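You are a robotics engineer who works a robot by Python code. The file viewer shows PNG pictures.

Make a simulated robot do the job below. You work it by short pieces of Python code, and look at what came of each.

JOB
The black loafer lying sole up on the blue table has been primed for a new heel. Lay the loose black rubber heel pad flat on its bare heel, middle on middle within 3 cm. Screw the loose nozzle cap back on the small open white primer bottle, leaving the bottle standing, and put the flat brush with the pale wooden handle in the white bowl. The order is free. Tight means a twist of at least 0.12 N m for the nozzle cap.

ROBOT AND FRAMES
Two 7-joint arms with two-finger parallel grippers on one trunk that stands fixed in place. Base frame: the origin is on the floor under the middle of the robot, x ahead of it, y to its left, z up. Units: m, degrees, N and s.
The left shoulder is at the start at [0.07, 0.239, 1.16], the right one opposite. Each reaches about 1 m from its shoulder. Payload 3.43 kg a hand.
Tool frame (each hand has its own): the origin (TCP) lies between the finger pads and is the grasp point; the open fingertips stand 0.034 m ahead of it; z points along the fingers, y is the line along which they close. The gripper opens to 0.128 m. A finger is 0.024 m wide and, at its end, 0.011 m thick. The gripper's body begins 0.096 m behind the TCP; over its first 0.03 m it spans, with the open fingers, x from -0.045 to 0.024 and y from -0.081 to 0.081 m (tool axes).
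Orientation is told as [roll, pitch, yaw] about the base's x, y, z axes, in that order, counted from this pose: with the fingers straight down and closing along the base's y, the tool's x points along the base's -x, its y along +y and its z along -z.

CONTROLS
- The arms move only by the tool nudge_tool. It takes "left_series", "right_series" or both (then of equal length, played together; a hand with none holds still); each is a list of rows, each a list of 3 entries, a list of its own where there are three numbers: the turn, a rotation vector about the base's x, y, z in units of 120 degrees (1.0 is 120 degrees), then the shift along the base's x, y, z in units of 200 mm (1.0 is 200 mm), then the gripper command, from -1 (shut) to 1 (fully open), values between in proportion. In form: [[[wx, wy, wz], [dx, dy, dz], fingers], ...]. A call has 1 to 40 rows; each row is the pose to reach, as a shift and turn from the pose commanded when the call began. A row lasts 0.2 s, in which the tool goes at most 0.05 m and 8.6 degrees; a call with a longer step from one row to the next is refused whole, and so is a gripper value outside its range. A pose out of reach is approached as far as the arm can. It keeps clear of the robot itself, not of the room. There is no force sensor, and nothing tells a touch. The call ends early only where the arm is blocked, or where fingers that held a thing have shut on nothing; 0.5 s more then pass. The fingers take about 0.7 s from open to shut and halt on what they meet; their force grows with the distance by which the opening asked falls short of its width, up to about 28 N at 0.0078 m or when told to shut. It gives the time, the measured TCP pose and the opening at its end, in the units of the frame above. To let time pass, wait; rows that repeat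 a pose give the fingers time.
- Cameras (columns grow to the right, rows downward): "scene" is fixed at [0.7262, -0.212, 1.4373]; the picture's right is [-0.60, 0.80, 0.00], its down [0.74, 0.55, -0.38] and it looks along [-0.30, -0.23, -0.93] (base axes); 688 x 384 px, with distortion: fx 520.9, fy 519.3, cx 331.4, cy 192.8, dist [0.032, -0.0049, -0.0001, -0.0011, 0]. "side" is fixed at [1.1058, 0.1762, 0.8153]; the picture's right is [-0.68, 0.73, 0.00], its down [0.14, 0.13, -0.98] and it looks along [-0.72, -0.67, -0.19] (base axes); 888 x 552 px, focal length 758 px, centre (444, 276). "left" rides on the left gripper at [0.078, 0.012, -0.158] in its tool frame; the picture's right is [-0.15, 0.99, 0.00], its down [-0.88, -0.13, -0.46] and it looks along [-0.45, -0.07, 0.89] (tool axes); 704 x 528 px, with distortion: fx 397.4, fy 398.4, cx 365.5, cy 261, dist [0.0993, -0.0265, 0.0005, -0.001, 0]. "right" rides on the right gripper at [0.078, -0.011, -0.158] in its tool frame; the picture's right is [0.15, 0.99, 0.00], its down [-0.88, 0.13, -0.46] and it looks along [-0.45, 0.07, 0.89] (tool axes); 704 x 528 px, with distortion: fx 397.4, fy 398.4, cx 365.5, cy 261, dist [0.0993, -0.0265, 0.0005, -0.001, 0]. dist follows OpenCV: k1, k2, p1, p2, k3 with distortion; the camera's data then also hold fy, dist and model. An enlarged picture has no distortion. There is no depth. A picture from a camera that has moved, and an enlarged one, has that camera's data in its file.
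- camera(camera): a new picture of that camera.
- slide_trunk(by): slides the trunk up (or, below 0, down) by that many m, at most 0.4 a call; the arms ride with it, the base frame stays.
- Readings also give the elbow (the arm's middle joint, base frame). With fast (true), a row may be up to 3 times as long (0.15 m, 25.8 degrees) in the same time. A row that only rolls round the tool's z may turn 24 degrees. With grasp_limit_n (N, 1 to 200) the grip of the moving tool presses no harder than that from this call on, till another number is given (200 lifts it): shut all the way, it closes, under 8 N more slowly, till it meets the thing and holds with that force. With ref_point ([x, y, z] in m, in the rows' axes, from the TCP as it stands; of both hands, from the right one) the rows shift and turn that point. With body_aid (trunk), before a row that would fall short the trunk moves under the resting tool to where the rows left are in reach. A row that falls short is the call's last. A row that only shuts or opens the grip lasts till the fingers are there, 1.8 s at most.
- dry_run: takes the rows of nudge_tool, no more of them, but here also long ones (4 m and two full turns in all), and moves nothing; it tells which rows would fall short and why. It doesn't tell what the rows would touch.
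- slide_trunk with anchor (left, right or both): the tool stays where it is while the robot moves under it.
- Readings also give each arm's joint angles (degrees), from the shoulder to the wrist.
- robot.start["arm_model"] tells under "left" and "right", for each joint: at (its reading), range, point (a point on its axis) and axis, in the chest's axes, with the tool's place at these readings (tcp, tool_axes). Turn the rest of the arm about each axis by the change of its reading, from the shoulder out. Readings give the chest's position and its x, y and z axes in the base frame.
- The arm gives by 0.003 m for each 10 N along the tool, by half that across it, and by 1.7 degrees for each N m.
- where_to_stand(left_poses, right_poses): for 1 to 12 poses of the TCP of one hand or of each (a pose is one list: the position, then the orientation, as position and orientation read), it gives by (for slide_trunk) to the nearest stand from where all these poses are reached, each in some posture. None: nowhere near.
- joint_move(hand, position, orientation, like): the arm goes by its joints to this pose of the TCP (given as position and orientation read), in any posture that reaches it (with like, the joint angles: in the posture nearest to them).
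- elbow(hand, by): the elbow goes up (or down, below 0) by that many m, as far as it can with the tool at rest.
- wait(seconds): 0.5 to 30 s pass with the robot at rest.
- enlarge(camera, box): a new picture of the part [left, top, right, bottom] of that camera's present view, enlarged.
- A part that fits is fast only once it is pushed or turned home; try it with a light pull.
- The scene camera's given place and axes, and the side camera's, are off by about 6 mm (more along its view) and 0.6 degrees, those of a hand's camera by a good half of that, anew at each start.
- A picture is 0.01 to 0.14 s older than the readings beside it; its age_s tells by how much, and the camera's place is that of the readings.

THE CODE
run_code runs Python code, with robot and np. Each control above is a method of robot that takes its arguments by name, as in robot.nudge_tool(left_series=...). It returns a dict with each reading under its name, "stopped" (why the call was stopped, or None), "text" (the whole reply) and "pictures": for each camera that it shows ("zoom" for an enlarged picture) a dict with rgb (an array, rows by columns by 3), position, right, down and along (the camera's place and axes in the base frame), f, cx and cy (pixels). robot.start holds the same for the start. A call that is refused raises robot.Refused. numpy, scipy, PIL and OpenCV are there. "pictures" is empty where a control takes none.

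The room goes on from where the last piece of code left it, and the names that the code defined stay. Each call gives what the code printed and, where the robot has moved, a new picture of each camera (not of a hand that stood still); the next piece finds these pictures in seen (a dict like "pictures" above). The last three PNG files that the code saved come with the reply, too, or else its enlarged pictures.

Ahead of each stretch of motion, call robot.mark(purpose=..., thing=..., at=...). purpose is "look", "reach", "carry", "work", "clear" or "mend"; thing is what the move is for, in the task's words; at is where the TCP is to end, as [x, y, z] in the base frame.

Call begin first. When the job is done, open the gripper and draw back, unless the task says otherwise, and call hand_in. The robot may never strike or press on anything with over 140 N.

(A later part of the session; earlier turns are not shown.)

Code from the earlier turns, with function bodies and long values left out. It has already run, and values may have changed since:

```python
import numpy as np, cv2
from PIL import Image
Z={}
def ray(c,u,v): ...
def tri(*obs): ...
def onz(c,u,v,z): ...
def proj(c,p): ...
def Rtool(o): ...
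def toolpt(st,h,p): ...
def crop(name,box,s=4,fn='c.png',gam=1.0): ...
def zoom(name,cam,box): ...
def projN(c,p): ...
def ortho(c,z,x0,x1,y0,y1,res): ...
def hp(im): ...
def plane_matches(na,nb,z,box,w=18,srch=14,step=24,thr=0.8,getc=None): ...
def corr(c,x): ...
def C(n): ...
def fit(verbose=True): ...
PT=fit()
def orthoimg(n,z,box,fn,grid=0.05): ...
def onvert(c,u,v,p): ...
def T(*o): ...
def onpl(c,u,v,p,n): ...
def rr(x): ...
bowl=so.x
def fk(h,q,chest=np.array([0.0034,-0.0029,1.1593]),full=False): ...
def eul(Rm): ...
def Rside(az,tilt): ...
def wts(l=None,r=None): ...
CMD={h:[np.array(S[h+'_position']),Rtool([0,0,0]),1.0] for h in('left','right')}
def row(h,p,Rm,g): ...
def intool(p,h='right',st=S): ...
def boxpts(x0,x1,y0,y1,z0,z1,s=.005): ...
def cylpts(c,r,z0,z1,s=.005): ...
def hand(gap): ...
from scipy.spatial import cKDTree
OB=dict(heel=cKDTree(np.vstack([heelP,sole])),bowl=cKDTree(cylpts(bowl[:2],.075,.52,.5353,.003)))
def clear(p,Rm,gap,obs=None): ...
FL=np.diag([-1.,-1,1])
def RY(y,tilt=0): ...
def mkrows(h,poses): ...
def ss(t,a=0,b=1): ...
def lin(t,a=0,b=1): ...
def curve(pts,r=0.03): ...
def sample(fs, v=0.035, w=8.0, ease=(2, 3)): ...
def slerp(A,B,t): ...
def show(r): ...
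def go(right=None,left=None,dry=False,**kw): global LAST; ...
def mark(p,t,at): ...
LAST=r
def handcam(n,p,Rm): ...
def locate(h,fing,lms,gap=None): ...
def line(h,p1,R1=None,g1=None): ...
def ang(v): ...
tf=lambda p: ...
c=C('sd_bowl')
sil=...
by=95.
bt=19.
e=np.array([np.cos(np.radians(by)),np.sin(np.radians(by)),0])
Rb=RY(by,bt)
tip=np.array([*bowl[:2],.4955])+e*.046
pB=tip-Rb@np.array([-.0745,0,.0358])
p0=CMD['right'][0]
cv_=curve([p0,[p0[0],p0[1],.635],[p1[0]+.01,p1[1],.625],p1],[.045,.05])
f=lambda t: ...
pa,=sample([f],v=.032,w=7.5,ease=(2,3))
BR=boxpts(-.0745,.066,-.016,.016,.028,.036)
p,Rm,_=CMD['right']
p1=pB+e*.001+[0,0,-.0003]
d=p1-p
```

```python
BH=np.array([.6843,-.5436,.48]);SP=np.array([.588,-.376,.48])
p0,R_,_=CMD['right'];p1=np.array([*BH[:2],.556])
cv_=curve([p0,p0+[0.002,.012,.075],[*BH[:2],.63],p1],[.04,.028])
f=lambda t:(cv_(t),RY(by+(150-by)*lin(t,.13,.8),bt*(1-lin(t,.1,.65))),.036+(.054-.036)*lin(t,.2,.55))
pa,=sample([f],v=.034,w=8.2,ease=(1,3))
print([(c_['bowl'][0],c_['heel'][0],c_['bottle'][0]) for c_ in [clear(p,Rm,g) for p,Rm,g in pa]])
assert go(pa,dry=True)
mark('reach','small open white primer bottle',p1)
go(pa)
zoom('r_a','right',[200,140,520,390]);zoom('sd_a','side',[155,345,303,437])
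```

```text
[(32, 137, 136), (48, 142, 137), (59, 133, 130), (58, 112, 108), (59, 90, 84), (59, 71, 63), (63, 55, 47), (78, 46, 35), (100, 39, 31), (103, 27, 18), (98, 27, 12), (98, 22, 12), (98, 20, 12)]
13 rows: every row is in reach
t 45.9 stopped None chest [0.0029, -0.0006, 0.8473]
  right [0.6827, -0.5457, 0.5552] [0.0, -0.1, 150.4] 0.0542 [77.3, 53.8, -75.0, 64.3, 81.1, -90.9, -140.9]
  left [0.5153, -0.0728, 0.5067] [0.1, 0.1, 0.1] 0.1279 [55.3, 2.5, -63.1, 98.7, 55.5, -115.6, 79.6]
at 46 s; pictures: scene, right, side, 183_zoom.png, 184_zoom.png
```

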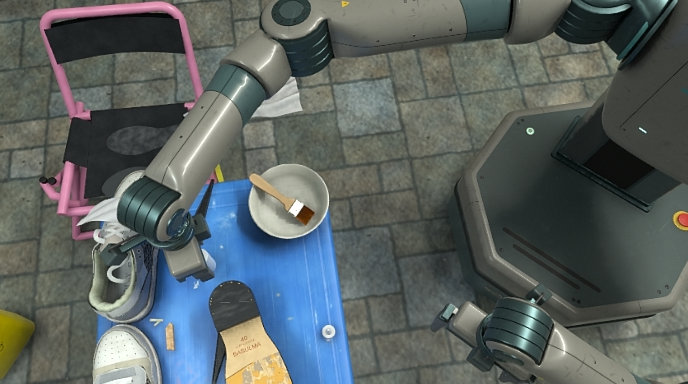

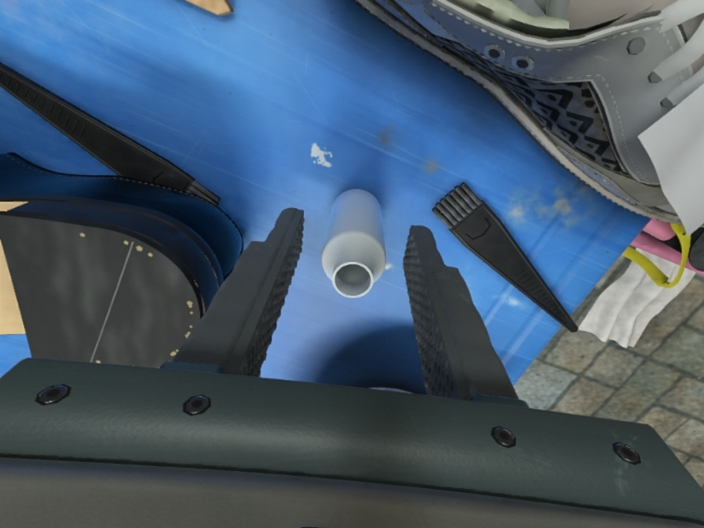

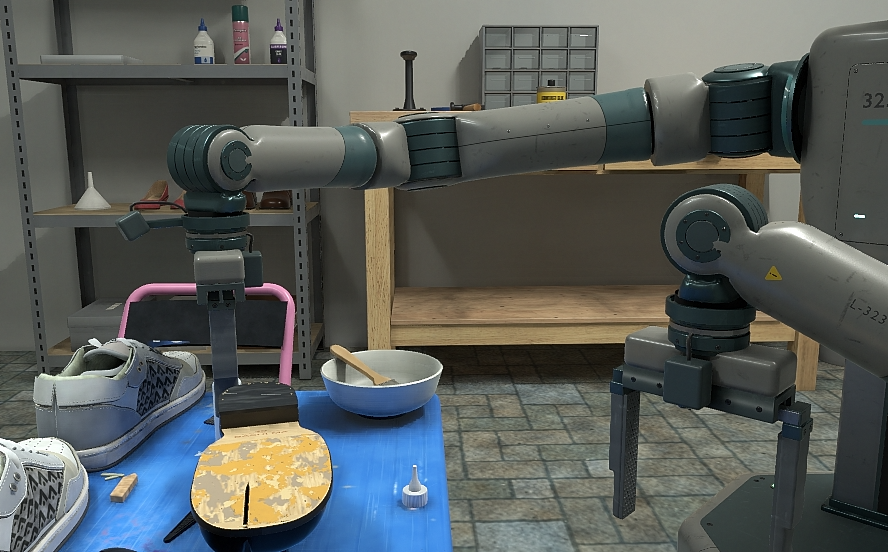

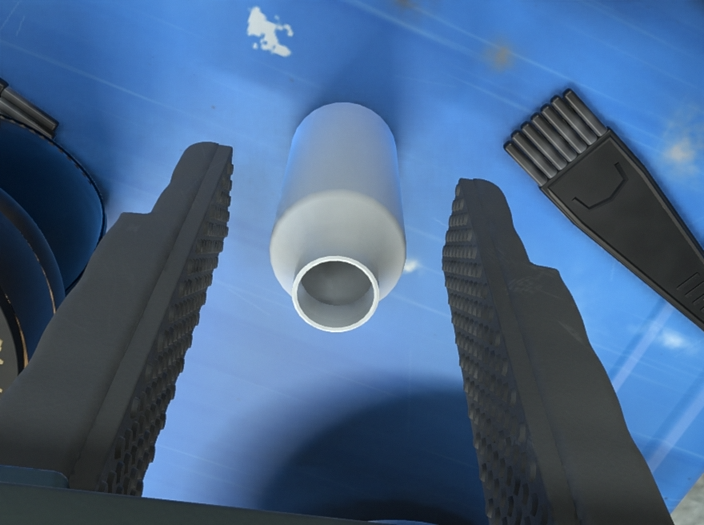

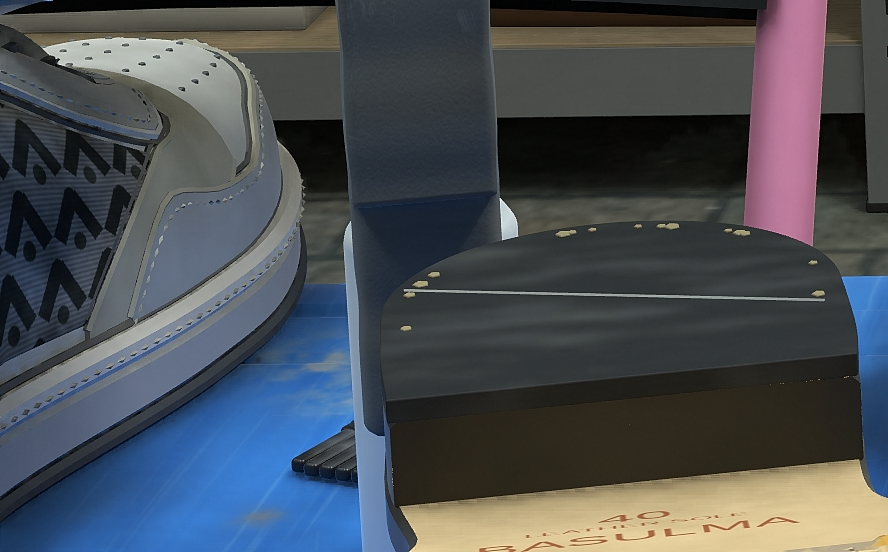

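```python
p0,Rm,_=CMD['right']
print(onz(handcam('r_a',p0,Rm),336,293.5,.566))
go([(p0,Rm,0.0)],grasp_limit_n=12)
assert .027<LAST['right_finger_gap']<.032
zoom('r_g','right',[200,140,520,390])
p1=np.array([*SP[:2],.5558]);mid=(p0+p1)/2+np.array([-.868,-.497,0])*.025+[0,0,.035]
cv_=curve([p0,p0+[-.004,.002,.028],mid,p1+[0,-.003,.028],p1],[.022,.05,.022])
pa,=sample([lambda t:(cv_(t),Rm,0.0)],v=.026,ease=(3,4))
print([(c_['bowl'][0],c_['heel'][0],round((np.linalg.norm(p[:2]-bowl[:2])-.0905)*1000)) for c_,p in [(clear(p,Rm,.03),p) for p,Rm,g in pa]])
assert go(pa,dry=True)
mark('carry','small open white primer bottle',p1)
go(pa)
zoom('r_a','right',[200,140,520,390]);zoom('sd_a','side',[315,365,475,465])
```

```text
[ 0.6842 -0.5435  0.566 ]
t 47.5 stopped None chest [0.0028, -0.0005, 0.8474]
  right [0.6824, -0.5459, 0.5552] [0.2, 0.2, 150.3] 0.0297 [77.3, 53.9, -75.0, 64.5, 80.9, -90.8, -140.7]
  left [0.5153, -0.0729, 0.5067] [0.1, 0.1, 0.1] 0.1279 [55.3, 2.5, -63.1, 98.7, 55.5, -115.6, 79.6]
[(98, 32, 98), (94, 36, 95), (82, 32, 82), (61, 26, 62), (42, 24, 44), (29, 29, 30), (23, 40, 24), (22, 53, 26), (27, 69, 34), (34, 82, 44), (38, 88, 49), (39, 90, 51), (40, 90, 51)]
13 rows: every row is in reach
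t 50.6 stopped None chest [0.0034, -0.0018, 0.8472]
  right [0.5876, -0.3775, 0.5565] [0.2, -0.1, 150.2] 0.0297 [75.0, 57.6, -76.9, 102.4, 82.1, -92.1, -106.5]
  left [0.5153, -0.0729, 0.5068] [0.1, 0.1, 0.1] 0.1279 [55.4, 2.5, -63.0, 98.7, 55.6, -115.7, 79.7]
at 51 s; pictures: scene, right, side, 187_zoom.png, 190_zoom.png, 191_zoom.png
```

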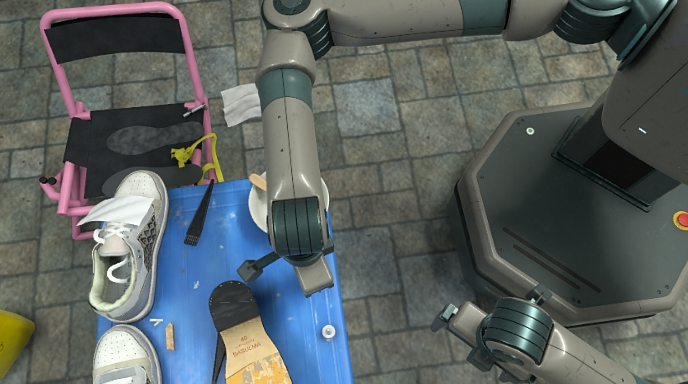

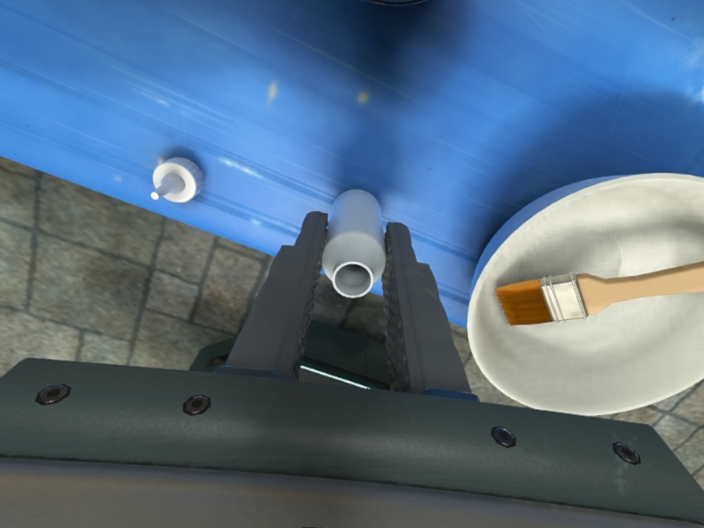

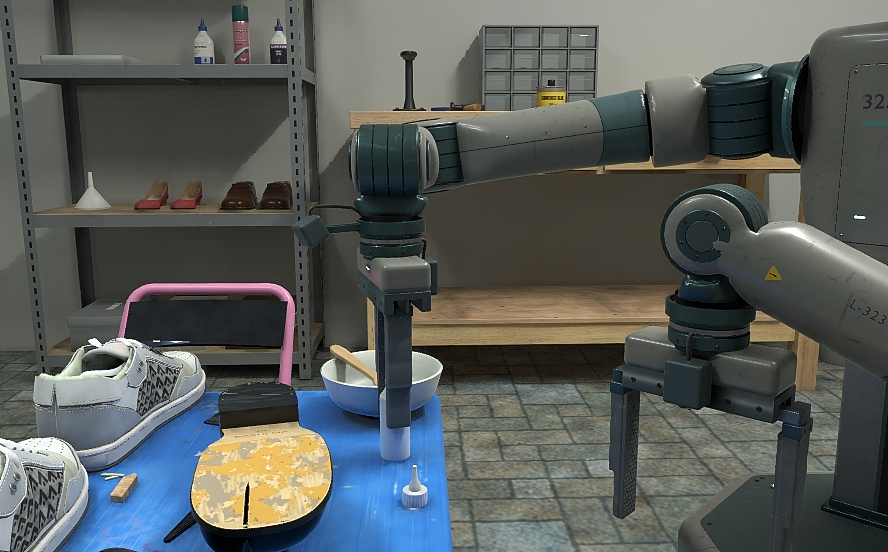

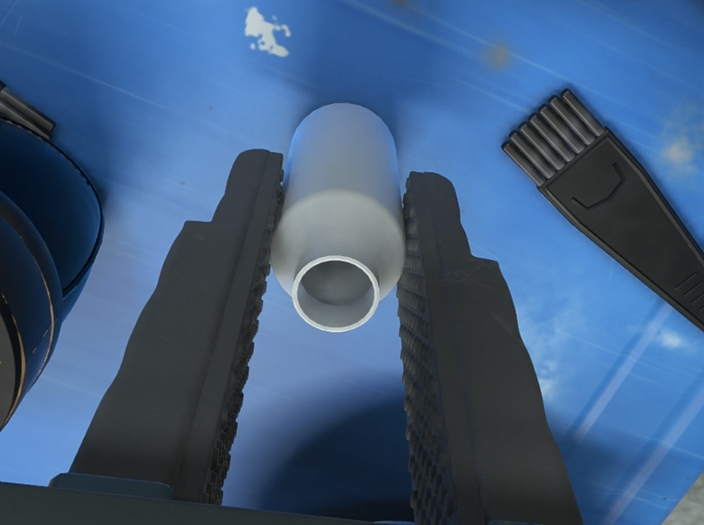

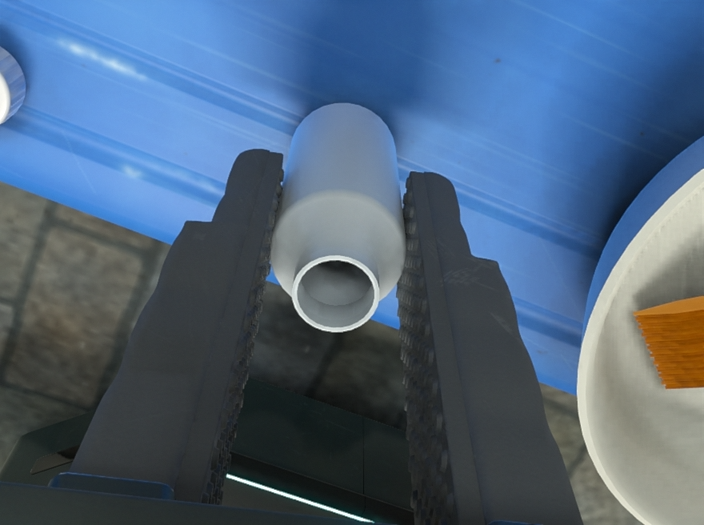

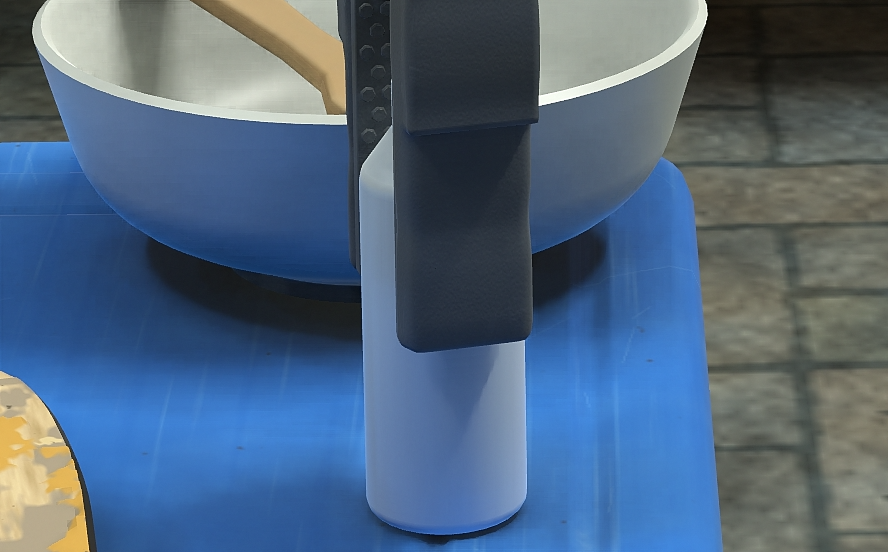

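```python
zoom('r_b','right',[130,70,430,300])
p,Rm,_=CMD['right'];cc=handcam('r_b',p,Rm)
for k in('cap_tip','spot','spot2'): print(k,proj(cc,PT[k]))
c=C('sd_a');q=onz(c,446,535,.48);print(q,np.linalg.norm(q[:2]-SP[:2]))
A,B_=onvert(c,366,490,SP),onvert(c,526,490,SP);print((A+B_)/2,np.linalg.norm(A-B_))
```

```text
cap_tip [ 63.5355 287.3105]
spot [328.4002  44.5509]
spot2 [537.5571  55.9757]
[ 0.5966 -0.3668  0.48  ] 0.012592460451297194
[ 0.5879 -0.3759  0.4835] 0.030802265387264084
at 51 s; pictures: 193_zoom.png
```

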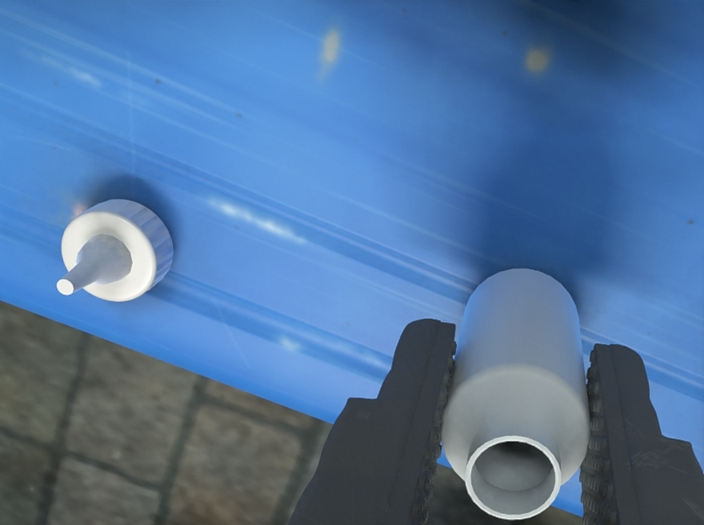

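```python
p0,Rm,_=CMD['right']
CAPP=np.array([.6446,-.2892,.48]);cy=204.
p1=np.array([*CAPP[:2],.5165])
OB['bottle']=cKDTree(np.vstack([cylpts(SP[:2],.0155,.48,.548,.003),cylpts(SP[:2],.009,.555,.566,.003)]))
cv_=curve([p0,[*p0[:2],.622],[*p1[:2],.615],p1],[.03,.05])
f=lambda t:(cv_(t),RY(150+(cy-150)*lin(t,.08,.82)),.052+(.042-.052)*lin(t,.4,.7))
pa,=sample([f],v=.03,w=8.2,ease=(1,3))
print([(c_['heel'][0],c_['bottle'][0]) for c_ in [clear(p,Rm_,g) for p,Rm_,g in pa]])
assert go(pa,dry=True)
mark('clear','small open white primer bottle',[*p0[:2],.62])
go([(p0,Rm,.052)])
mark('reach','nozzle cap',p1)
go(pa)
zoom('r_a','right',[260,160,460,320]);zoom('sd_a','side',[340,435,488,527]);zoom('sd_b','side',[315,365,475,465])
```

```text
[(90, 11), (91, 17), (85, 18), (77, 19), (73, 27), (64, 47), (58, 57), (51, 63), (50, 62), (50, 61), (50, 61)]
11 rows: every row is in reach
t 51.1 stopped None chest [0.0034, -0.0018, 0.8472]
  right [0.5883, -0.377, 0.5562] [0.2, -0.1, 150.3] 0.0517 [75.0, 57.6, -76.9, 102.2, 82.1, -92.1, -106.7]
  left [0.5153, -0.0729, 0.5067] [0.1, 0.1, 0.1] 0.1279 [55.4, 2.5, -63.0, 98.7, 55.6, -115.7, 79.7]
t 53.8 stopped None chest [0.0041, -0.002, 0.8488]
  right [0.6439, -0.2896, 0.5178] [-0.1, -0.2, -155.9] 0.0416 [74.1, 44.0, -79.4, 92.2, 78.5, -89.8, -157.0]
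  left [0.5153, -0.0728, 0.5067] [0.1, 0.1, 0.1] 0.1279 [55.2, 2.5, -63.2, 98.6, 55.4, -115.5, 79.6]
at 54 s; pictures: scene, right, side, 197_zoom.png, 198_zoom.png, 199_zoom.png
```

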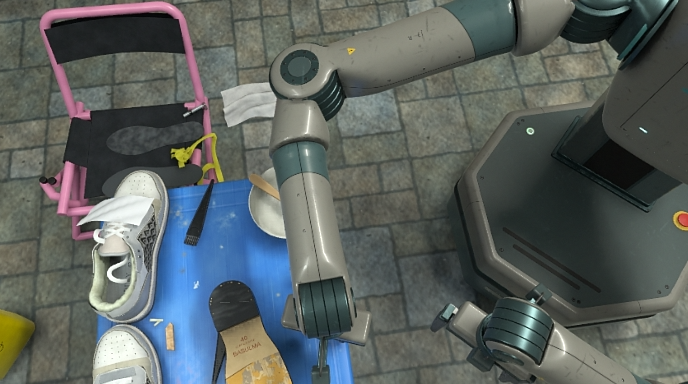

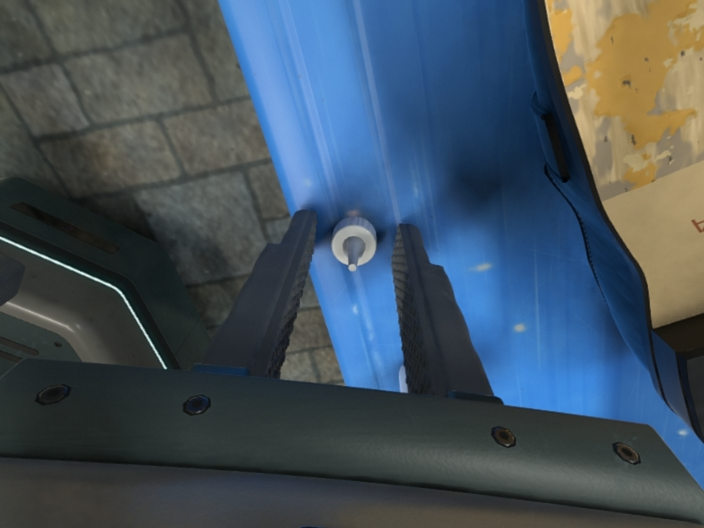

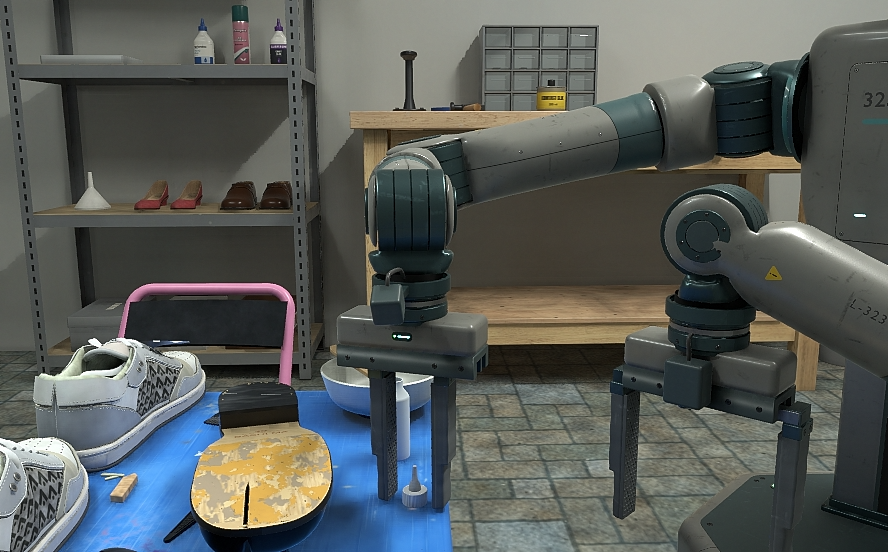

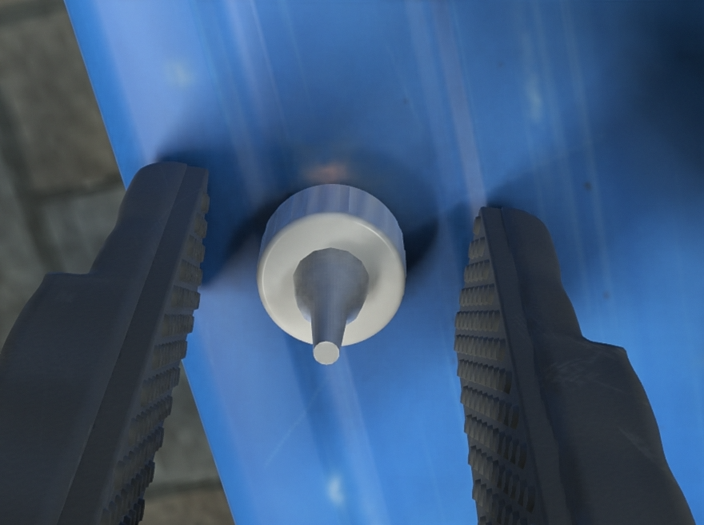

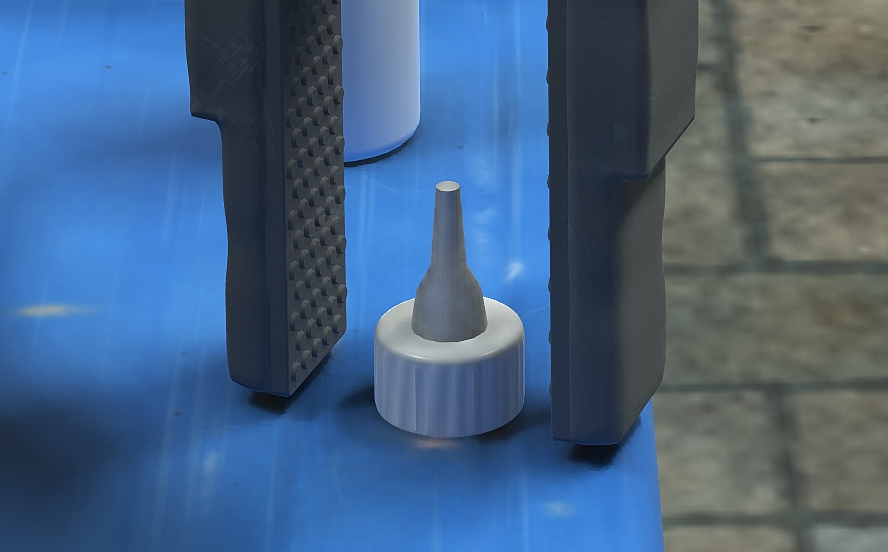

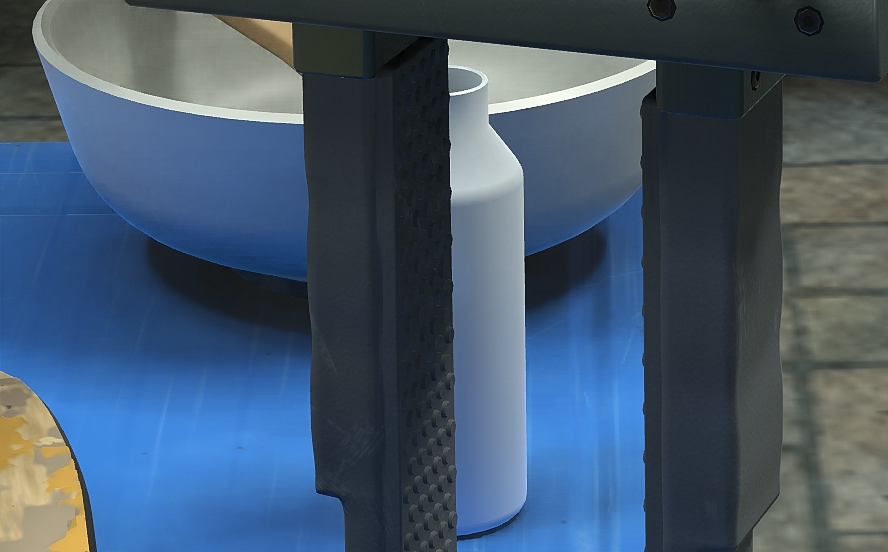

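```python
pv,Rv=locate('right',[('sd_a',1,1,288,397),('sd_a',-1,1,345,333),('sd_a',1,-1,553,440)],[('r_a',PT['cap_tip'],326,352)])
print('cap tip in tool',Rv.T@(PT['cap_tip']-pv),'cap base',Rv.T@(CAPP+[0,0,.007]-pv))
cc=handcam('r_a',pv,Rv)
for sx in(-1,1):
    for sy in(-1,1): print(sx,sy,proj(cc,pv+Rv@[sx*.0118,sy*.0215,.0341]))
print(onz(cc,331,279,.4925))
```

```text
located [ 0.6449 -0.2897  0.5173] [  -0.1091    0.2152 -155.6187] minus cmd [ 0.0003 -0.0005  0.0008] res [ 0.5  0.6  0.8 -0.9 -1.2  0.3 -0.   0.1]
cap tip in tool [-0.0001 -0.0007  0.0008] cap base [-0.0002 -0.0005  0.0303]
-1 -1 [196.4768 302.9858]
-1 1 [454.7158 336.7502]
1 -1 [209.5021 168.2481]
1 1 [480.8016 205.6186]
[ 0.6447 -0.2891  0.4925]
at 54 s; pictures: none, as the robot has not moved
```

```python
p0,Rm,_=CMD['right']
go([(p0,Rm,0.0)],grasp_limit_n=16)
assert .019<LAST['right_finger_gap']<.024
zoom('r_cap','right',[260,160,460,320])
CMD['left'][0]=np.array([.5166,-.0728,.5069])
pl0,RL0,_=CMD['left'];RL=Rside(-55,30)@FL;gL=np.array([*SP[:2],.518])-RL[:,2]*.014
cl=curve([pl0,gL-RL[:,2]*.12,gL],[.07])
fl=lambda t:(cl(t),slerp(RL0,RL,lin(t,0,.78)),.128+(.06-.128)*lin(t,.1,.6))
p1=np.array([*SP[:2],.611])
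cr=curve([p0,[p0[0],p0[1]-.01,.628],[*p1[:2],.628],p1],[.05,.015])
fr=lambda t:(cr(lin(t,0,.92)),Rm,0.0)
pa,pb=sample([fr,fl],v=.034,w=8.2,ease=(2,3))
def hpts_(p,Rm,g): return np.vstack(list(hand(g).values()))@Rm.T+p
for a,b in zip(pa,pb):
    c_=clear(*b);print(b[0].round(3),round(cKDTree(hpts_(a[0],a[1],.023)).query(hpts_(*b))[0].min()*1000),{k:v[0] for k,v in c_.items()})
go(pa,pb,dry=True)
```

```text
t 55.4 stopped None chest [0.004, -0.002, 0.8488]
  right [0.6445, -0.2912, 0.5161] [-0.1, -0.2, -155.9] 0.0225 [74.0, 44.1, -79.4, 92.3, 78.4, -89.7, -156.9]
  left [0.5153, -0.0729, 0.5067] [0.1, 0.1, 0.1] 0.1279 [55.2, 2.5, -63.2, 98.6, 55.4, -115.5, 79.6]
[ 0.517 -0.081  0.51 ] 105 {'heel': 248, 'bowl': 252, 'bottle': 207, 'table': -6}
[ 0.517 -0.096  0.516] 102 {'heel': 244, 'bowl': 236, 'bottle': 193, 'table': -3}
[ 0.518 -0.12   0.525] 103 {'heel': 238, 'bowl': 217, 'bottle': 176, 'table': 3}
[ 0.518 -0.143  0.533] 109 {'heel': 231, 'bowl': 199, 'bottle': 159, 'table': 10}
[ 0.519 -0.167  0.542] 106 {'heel': 224, 'bowl': 179, 'bottle': 141, 'table': 19}
[ 0.519 -0.19   0.551] 106 {'heel': 216, 'bowl': 160, 'bottle': 125, 'table': 28}
[ 0.52  -0.214  0.56 ] 106 {'heel': 196, 'bowl': 140, 'bottle': 109, 'table': 39}
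[ 0.521 -0.238  0.567] 94 {'heel': 177, 'bowl': 122, 'bottle': 93, 'table': 49}
[ 0.526 -0.262  0.57 ] 72 {'heel': 161, 'bowl': 102, 'bottle': 76, 'table': 55}
[ 0.533 -0.286  0.569] 53 {'heel': 142, 'bowl': 80, 'bottle': 56, 'table': 57}
[ 0.543 -0.308  0.562] 43 {'heel': 123, 'bowl': 59, 'bottle': 38, 'table': 54}
[ 0.557 -0.332  0.549] 42 {'heel': 100, 'bowl': 38, 'bottle': 20, 'table': 42}
[ 0.569 -0.349  0.537] 32 {'heel': 84, 'bowl': 27, 'bottle': 15, 'table': 30}
[ 0.577 -0.36   0.529] 32 {'heel': 71, 'bowl': 23, 'bottle': 15, 'table': 22}
[ 0.581 -0.366  0.525] 32 {'heel': 64, 'bowl': 21, 'bottle': 15, 'table': 18}
15 rows: every row is in reach
at 55 s; pictures: scene, right, side, 202_zoom.png
```

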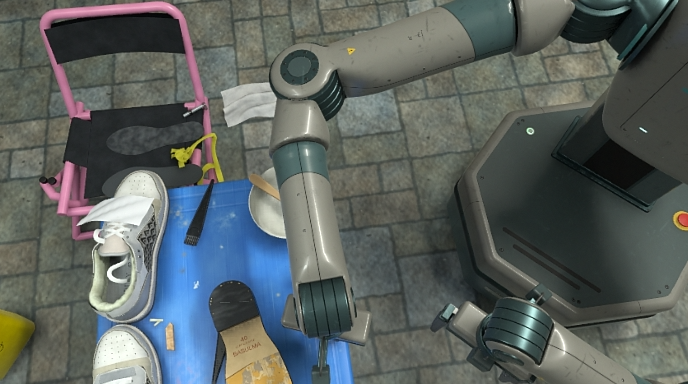

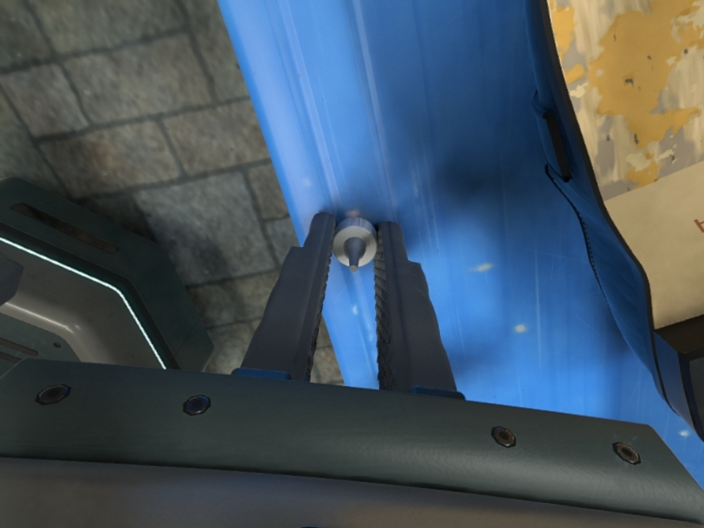

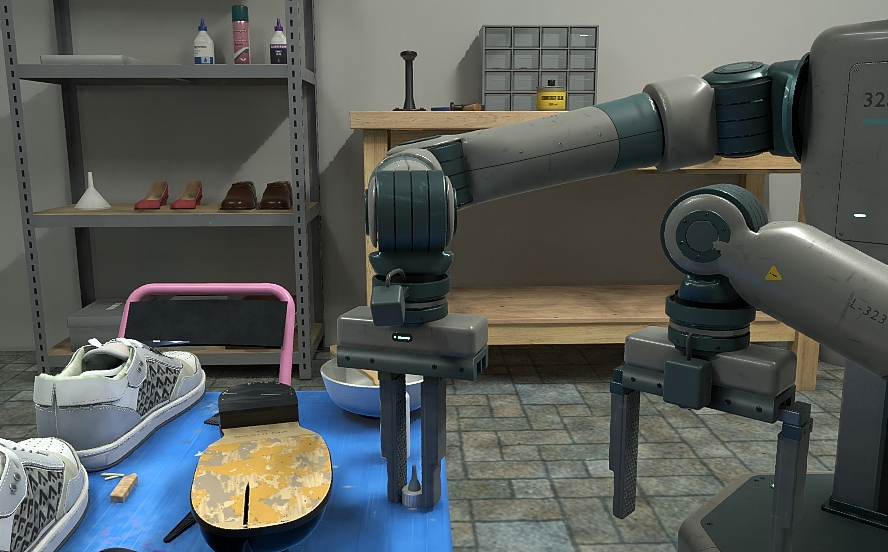

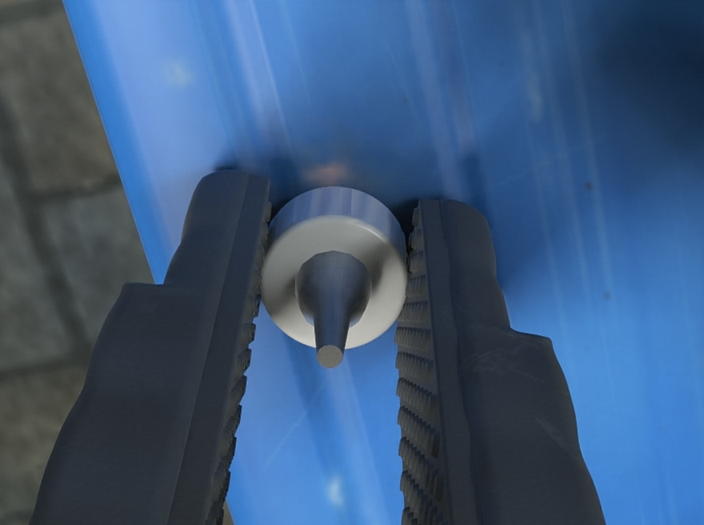

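```python
mark('carry','nozzle cap',[*SP[:2],.597])
go(pa,pb)
zoom('l_a','left',[230,170,490,380]);zoom('sd_a','side',[315,345,485,465]);zoom('r_a','right',[260,140,460,300])
```

```text
t 59.7 stopped None chest [0.0026, -0.0023, 0.849]
  right [0.5875, -0.3763, 0.6113] [-0.1, -0.3, -155.9] 0.0225 [80.1, 57.8, -76.0, 102.9, 86.0, -96.6, -159.9]
  left [0.5816, -0.3659, 0.5248] [-0.5, -59.9, -54.4] 0.0603 [62.3, -8.9, -89.8, 82.8, 17.1, -46.4, 55.1]
at 60 s; pictures: scene, right, left, side, 206_zoom.png, 207_zoom.png, 208_zoom.png
```

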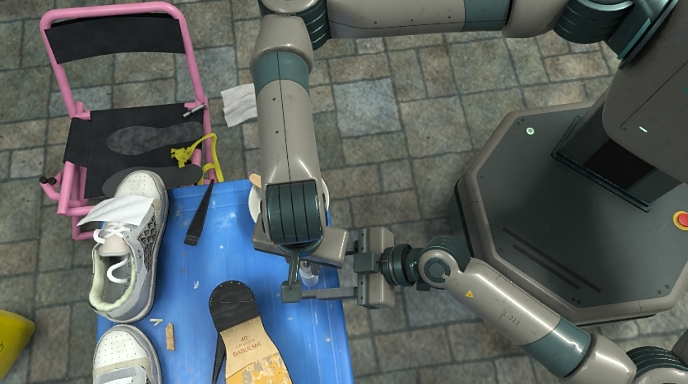

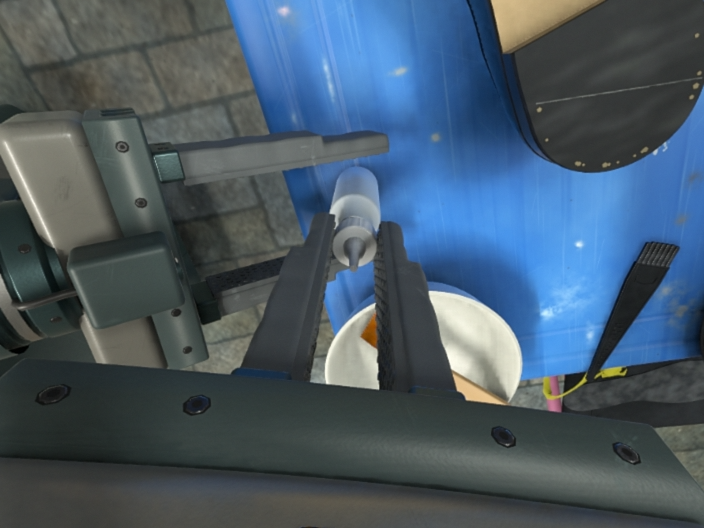

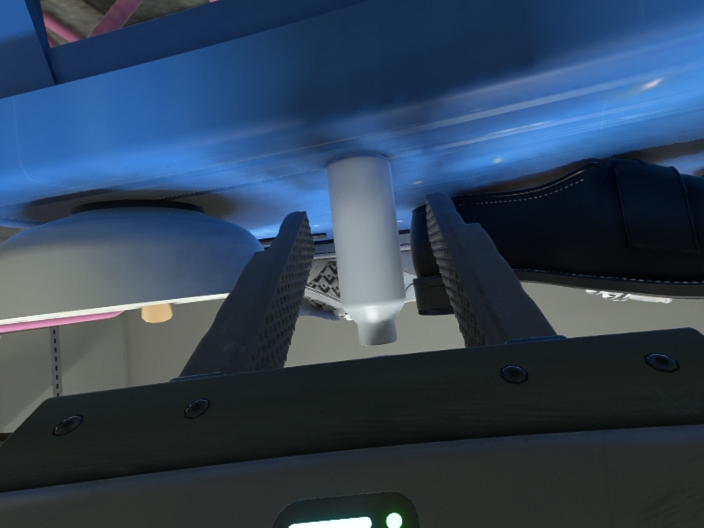

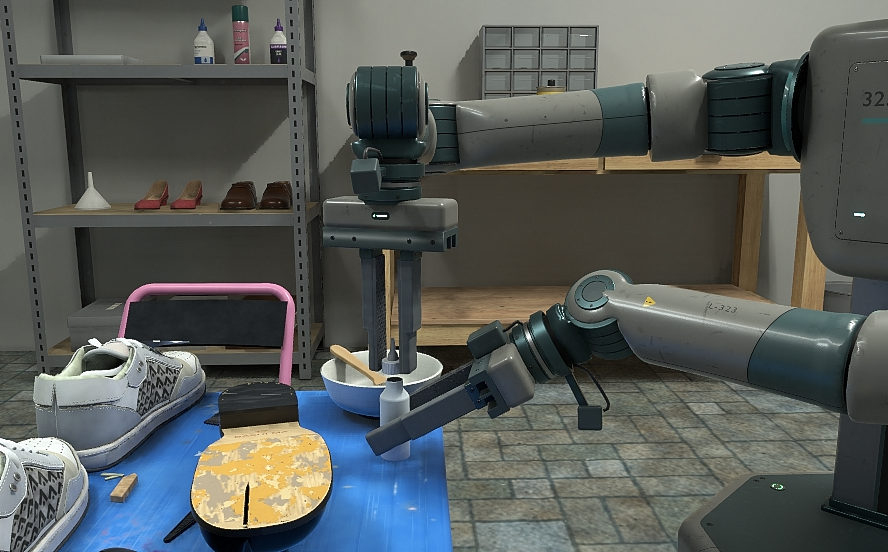

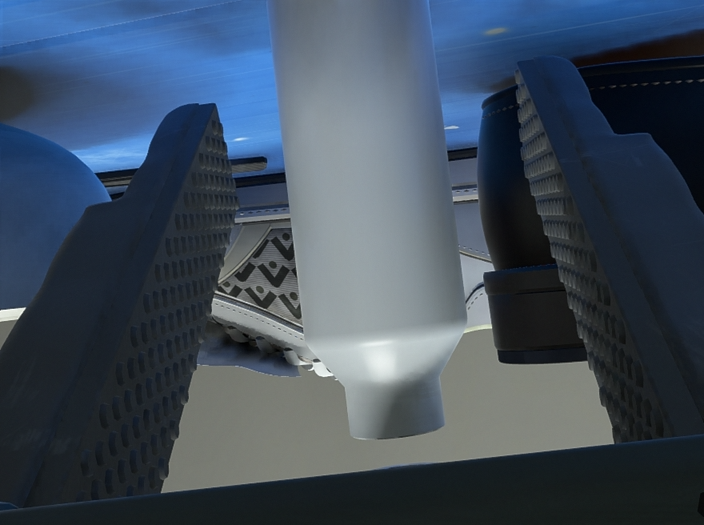

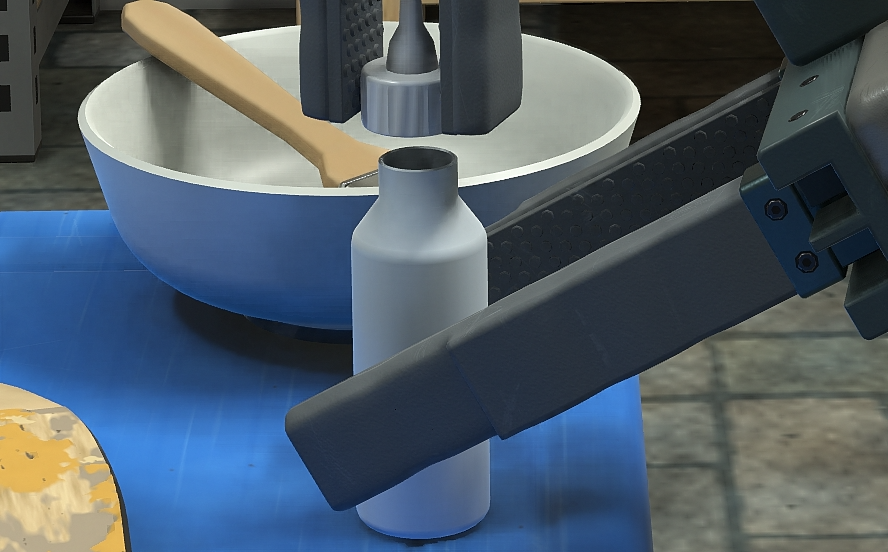

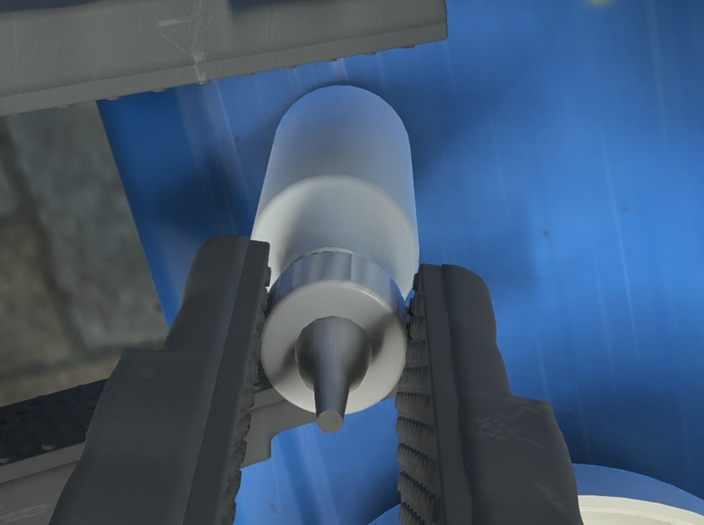

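```python
p,Rm,_=CMD['left'];cc=handcam('l_a',p,Rm);ys=[]
for a,b in [((271,18),(431,0)),((288,190),(449,172)),((303,330),(466,312)),((349,430),(444,420))]:
    A,B_=onvert(cc,*a,SP),onvert(cc,*b,SP);m_=Rm.T@((A+B_)/2-p);ys.append(m_[1]);print(m_,np.linalg.norm(A-B_),(A+B_)/2)
print([proj(cc,p+Rm@[.0118,s*.03085,.0341]) for s in(-1,1)])
dy=ys[1];assert abs(dy)<.004
mark('reach','small open white primer bottle',p+Rm[:,1]*dy)
go(left=[(p+Rm[:,1]*dy,Rm,0.0)]*2,grasp_limit_n=22)
zoom('l_a','left',[230,170,490,380]);zoom('sd_a','side',[320,330,468,422]);zoom('r_a','right',[260,140,460,300])
```

```text
[ 0.0281 -0.0002  0.0302] 0.030850372156179532 [ 0.5878 -0.3761  0.4856]
[-0.0007 -0.0009  0.0135] 0.03076164418486236 [ 0.5872 -0.3765  0.5189]
[-0.0238 -0.0012  0.0002] 0.03091099403160704 [ 0.587  -0.3766  0.5455]
[-0.0407 -0.0013 -0.0096] 0.017907947054331984 [ 0.5869 -0.3767  0.5651]
[array([215.0548, 102.8554]), array([516.7314,  61.4736])]
t 61.5 stopped None chest [0.0025, -0.0022, 0.849]
  right [0.5875, -0.3763, 0.6114] [-0.1, -0.2, -155.9] 0.0225 [80.1, 57.8, -76.0, 102.9, 86.0, -96.6, -159.9]
  left [0.5799, -0.3651, 0.5254] [0.0, -59.8, -54.9] 0.0294 [62.2, -9.0, -89.7, 82.8, 16.9, -46.6, 54.9]
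at 61 s; pictures: scene, left, side, 211_zoom.png, 212_zoom.png, 213_zoom.png
```

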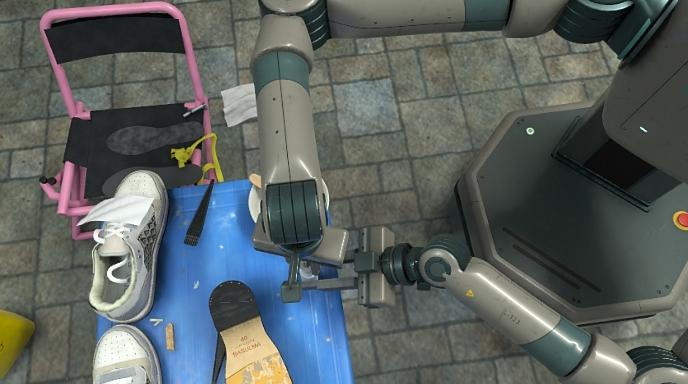

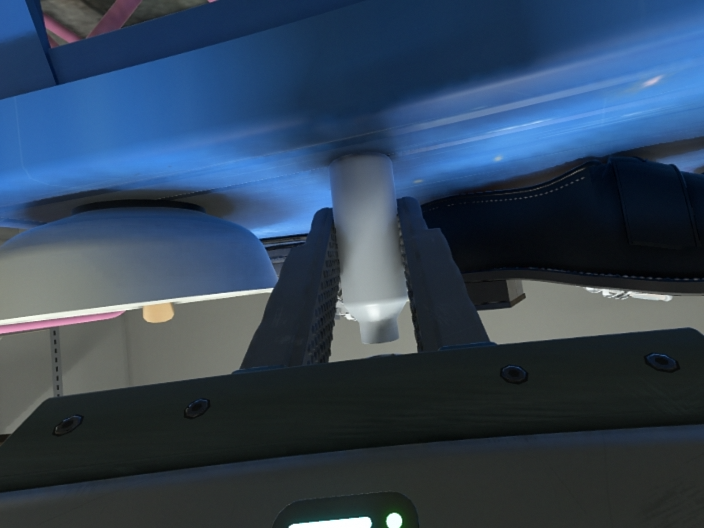

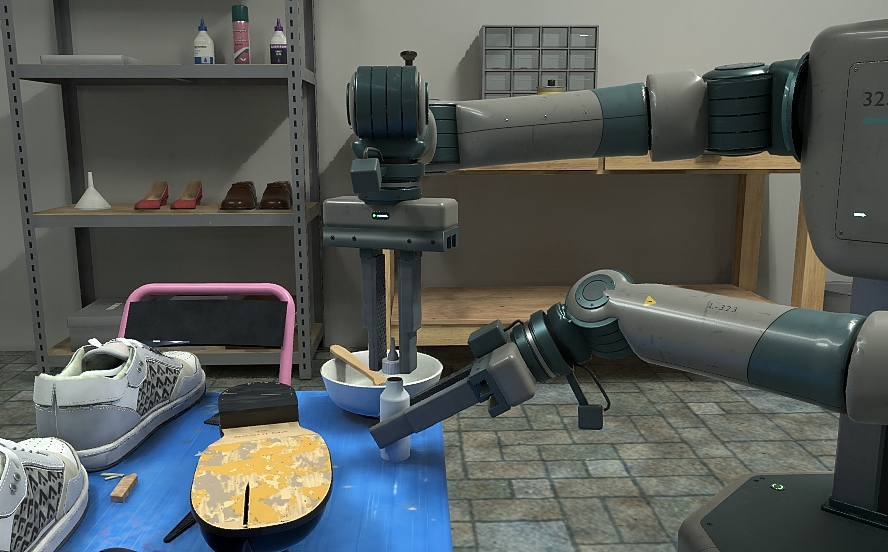

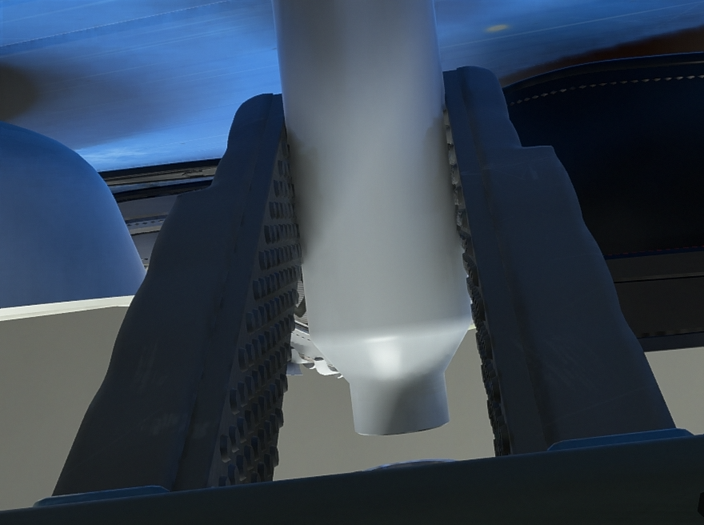

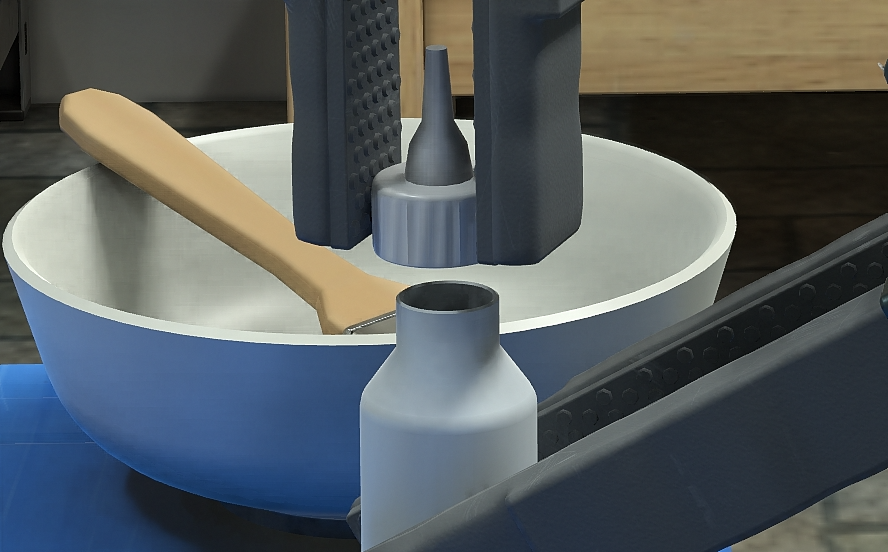

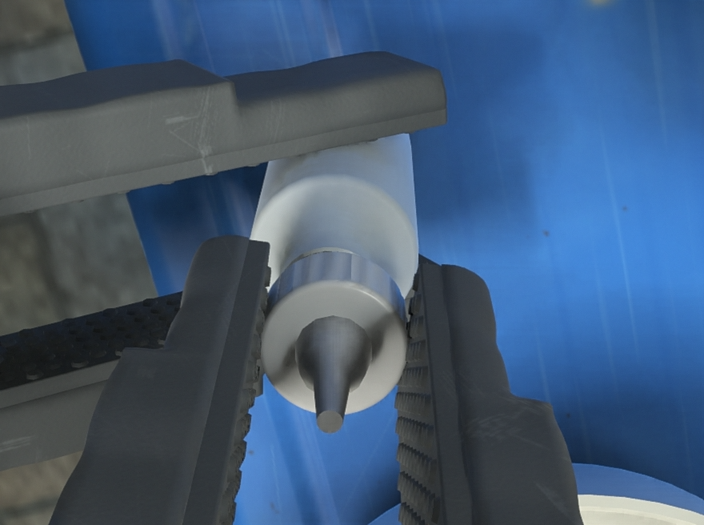

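```python
zoom('r_b','right',[300,40,620,280]);zoom('l_b','left',[320,285,438,373]);zoom('sc_a','scene',[255,245,370,310])
p,Rm,_=CMD['right'];cc=handcam('r_b',p,Rm)
for k in('spot','spot2','spot3'): print(k,proj(cc,PT[k]))
```

```text
spot [226.6753  59.9635]
spot2 [306.7106 204.5816]
spot3 [620.155  442.4924]
at 61 s; pictures: 215_zoom.png, 216_zoom.png, 217_zoom.png
```

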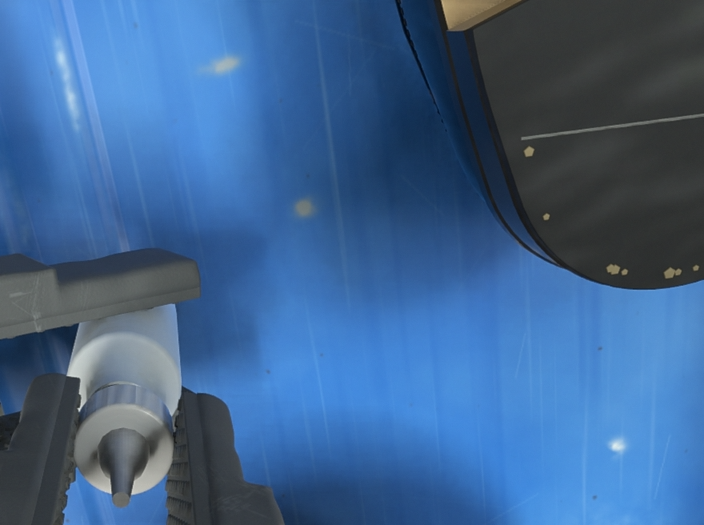

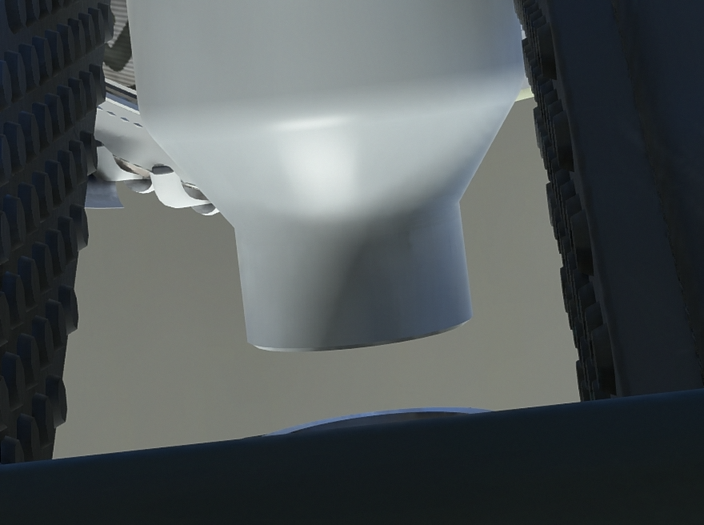

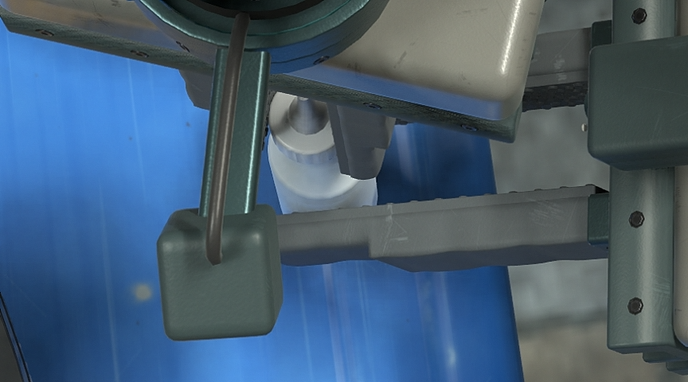

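```python
pv,Rv=locate('right',[('sd_a',1,1,347,249),('sd_a',1,-1,477,263)],[('r_b',PT['spot'],224,66),('r_b',PT['spot2'],304.5,208),('r_b',PT['spot3'],618,445)])
cr_=handcam('r_a',pv,Rv)
tipP,e_=tri((cr_,330,421),(C('sd_a'),436,48));print('cap tip',tipP,e_,Rv.T@(tipP-pv))
capB=tipP+Rv[:,2]*.0364
mo=onz(C('sd_a'),447.5,296,.566);print('mouth side',mo)
q=onz(cr_,323,247.5,.566);print('mouth near rim',q,q-Rv[:,0]*.009)
pL,RL_,_=CMD['left'];cl_=handcam('l_b',pL,RL_)
mo2,e_=tri((cl_,359.5,331),(C('sd_a'),447.5,296));print('mouth left+side',mo2,e_)
print('cap bottom',capB)
def ring(im,c,ctr,r,col):
    uv=projN(c,np.array([ctr+[r*np.cos(a),r*np.sin(a),0] for a in np.linspace(0,6.283,40)]))
    for u_,v in uv: cv2.circle(im,(int(round(u_)),int(round(v))),1,col,-1)
for fn,n,c,m_ in[('a.png','l_b',cl_,mo),('b.png','r_a',cr_,mo),('c.png','sd_a',C('sd_a'),mo)]:
    im=Z[n]['rgb'].copy();ring(im,c,capB,.0115,(255,0,0));ring(im,c,m_,.009,(0,255,0));ring(im,c,m_-[0,0,.02],.0154,(255,255,0));Image.fromarray(im).save(fn)
```

```text
located [ 0.5894 -0.3758  0.6118] [  -0.079     0.1095 -156.1262] minus cmd [0.0014 0.0002 0.0008] res [ 0.3  0.  -0.4 -0.   0.2 -0.5 -0.1  0.6 -0.1 -0.1]
cap tip [ 0.5891 -0.3759  0.6113] [0.1, 0.1] [-0.0003  0.      0.0005]
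mouth side [ 0.5869 -0.3764  0.566 ]
mouth near rim [ 0.595  -0.3695  0.566 ] [ 0.5868 -0.3731  0.566 ]
mouth left+side [ 0.5868 -0.3766  0.5657] [0.2, 0.2]
cap bottom [ 0.5891 -0.3759  0.5749]
at 61 s; pictures: a.png, b.png, c.png
```

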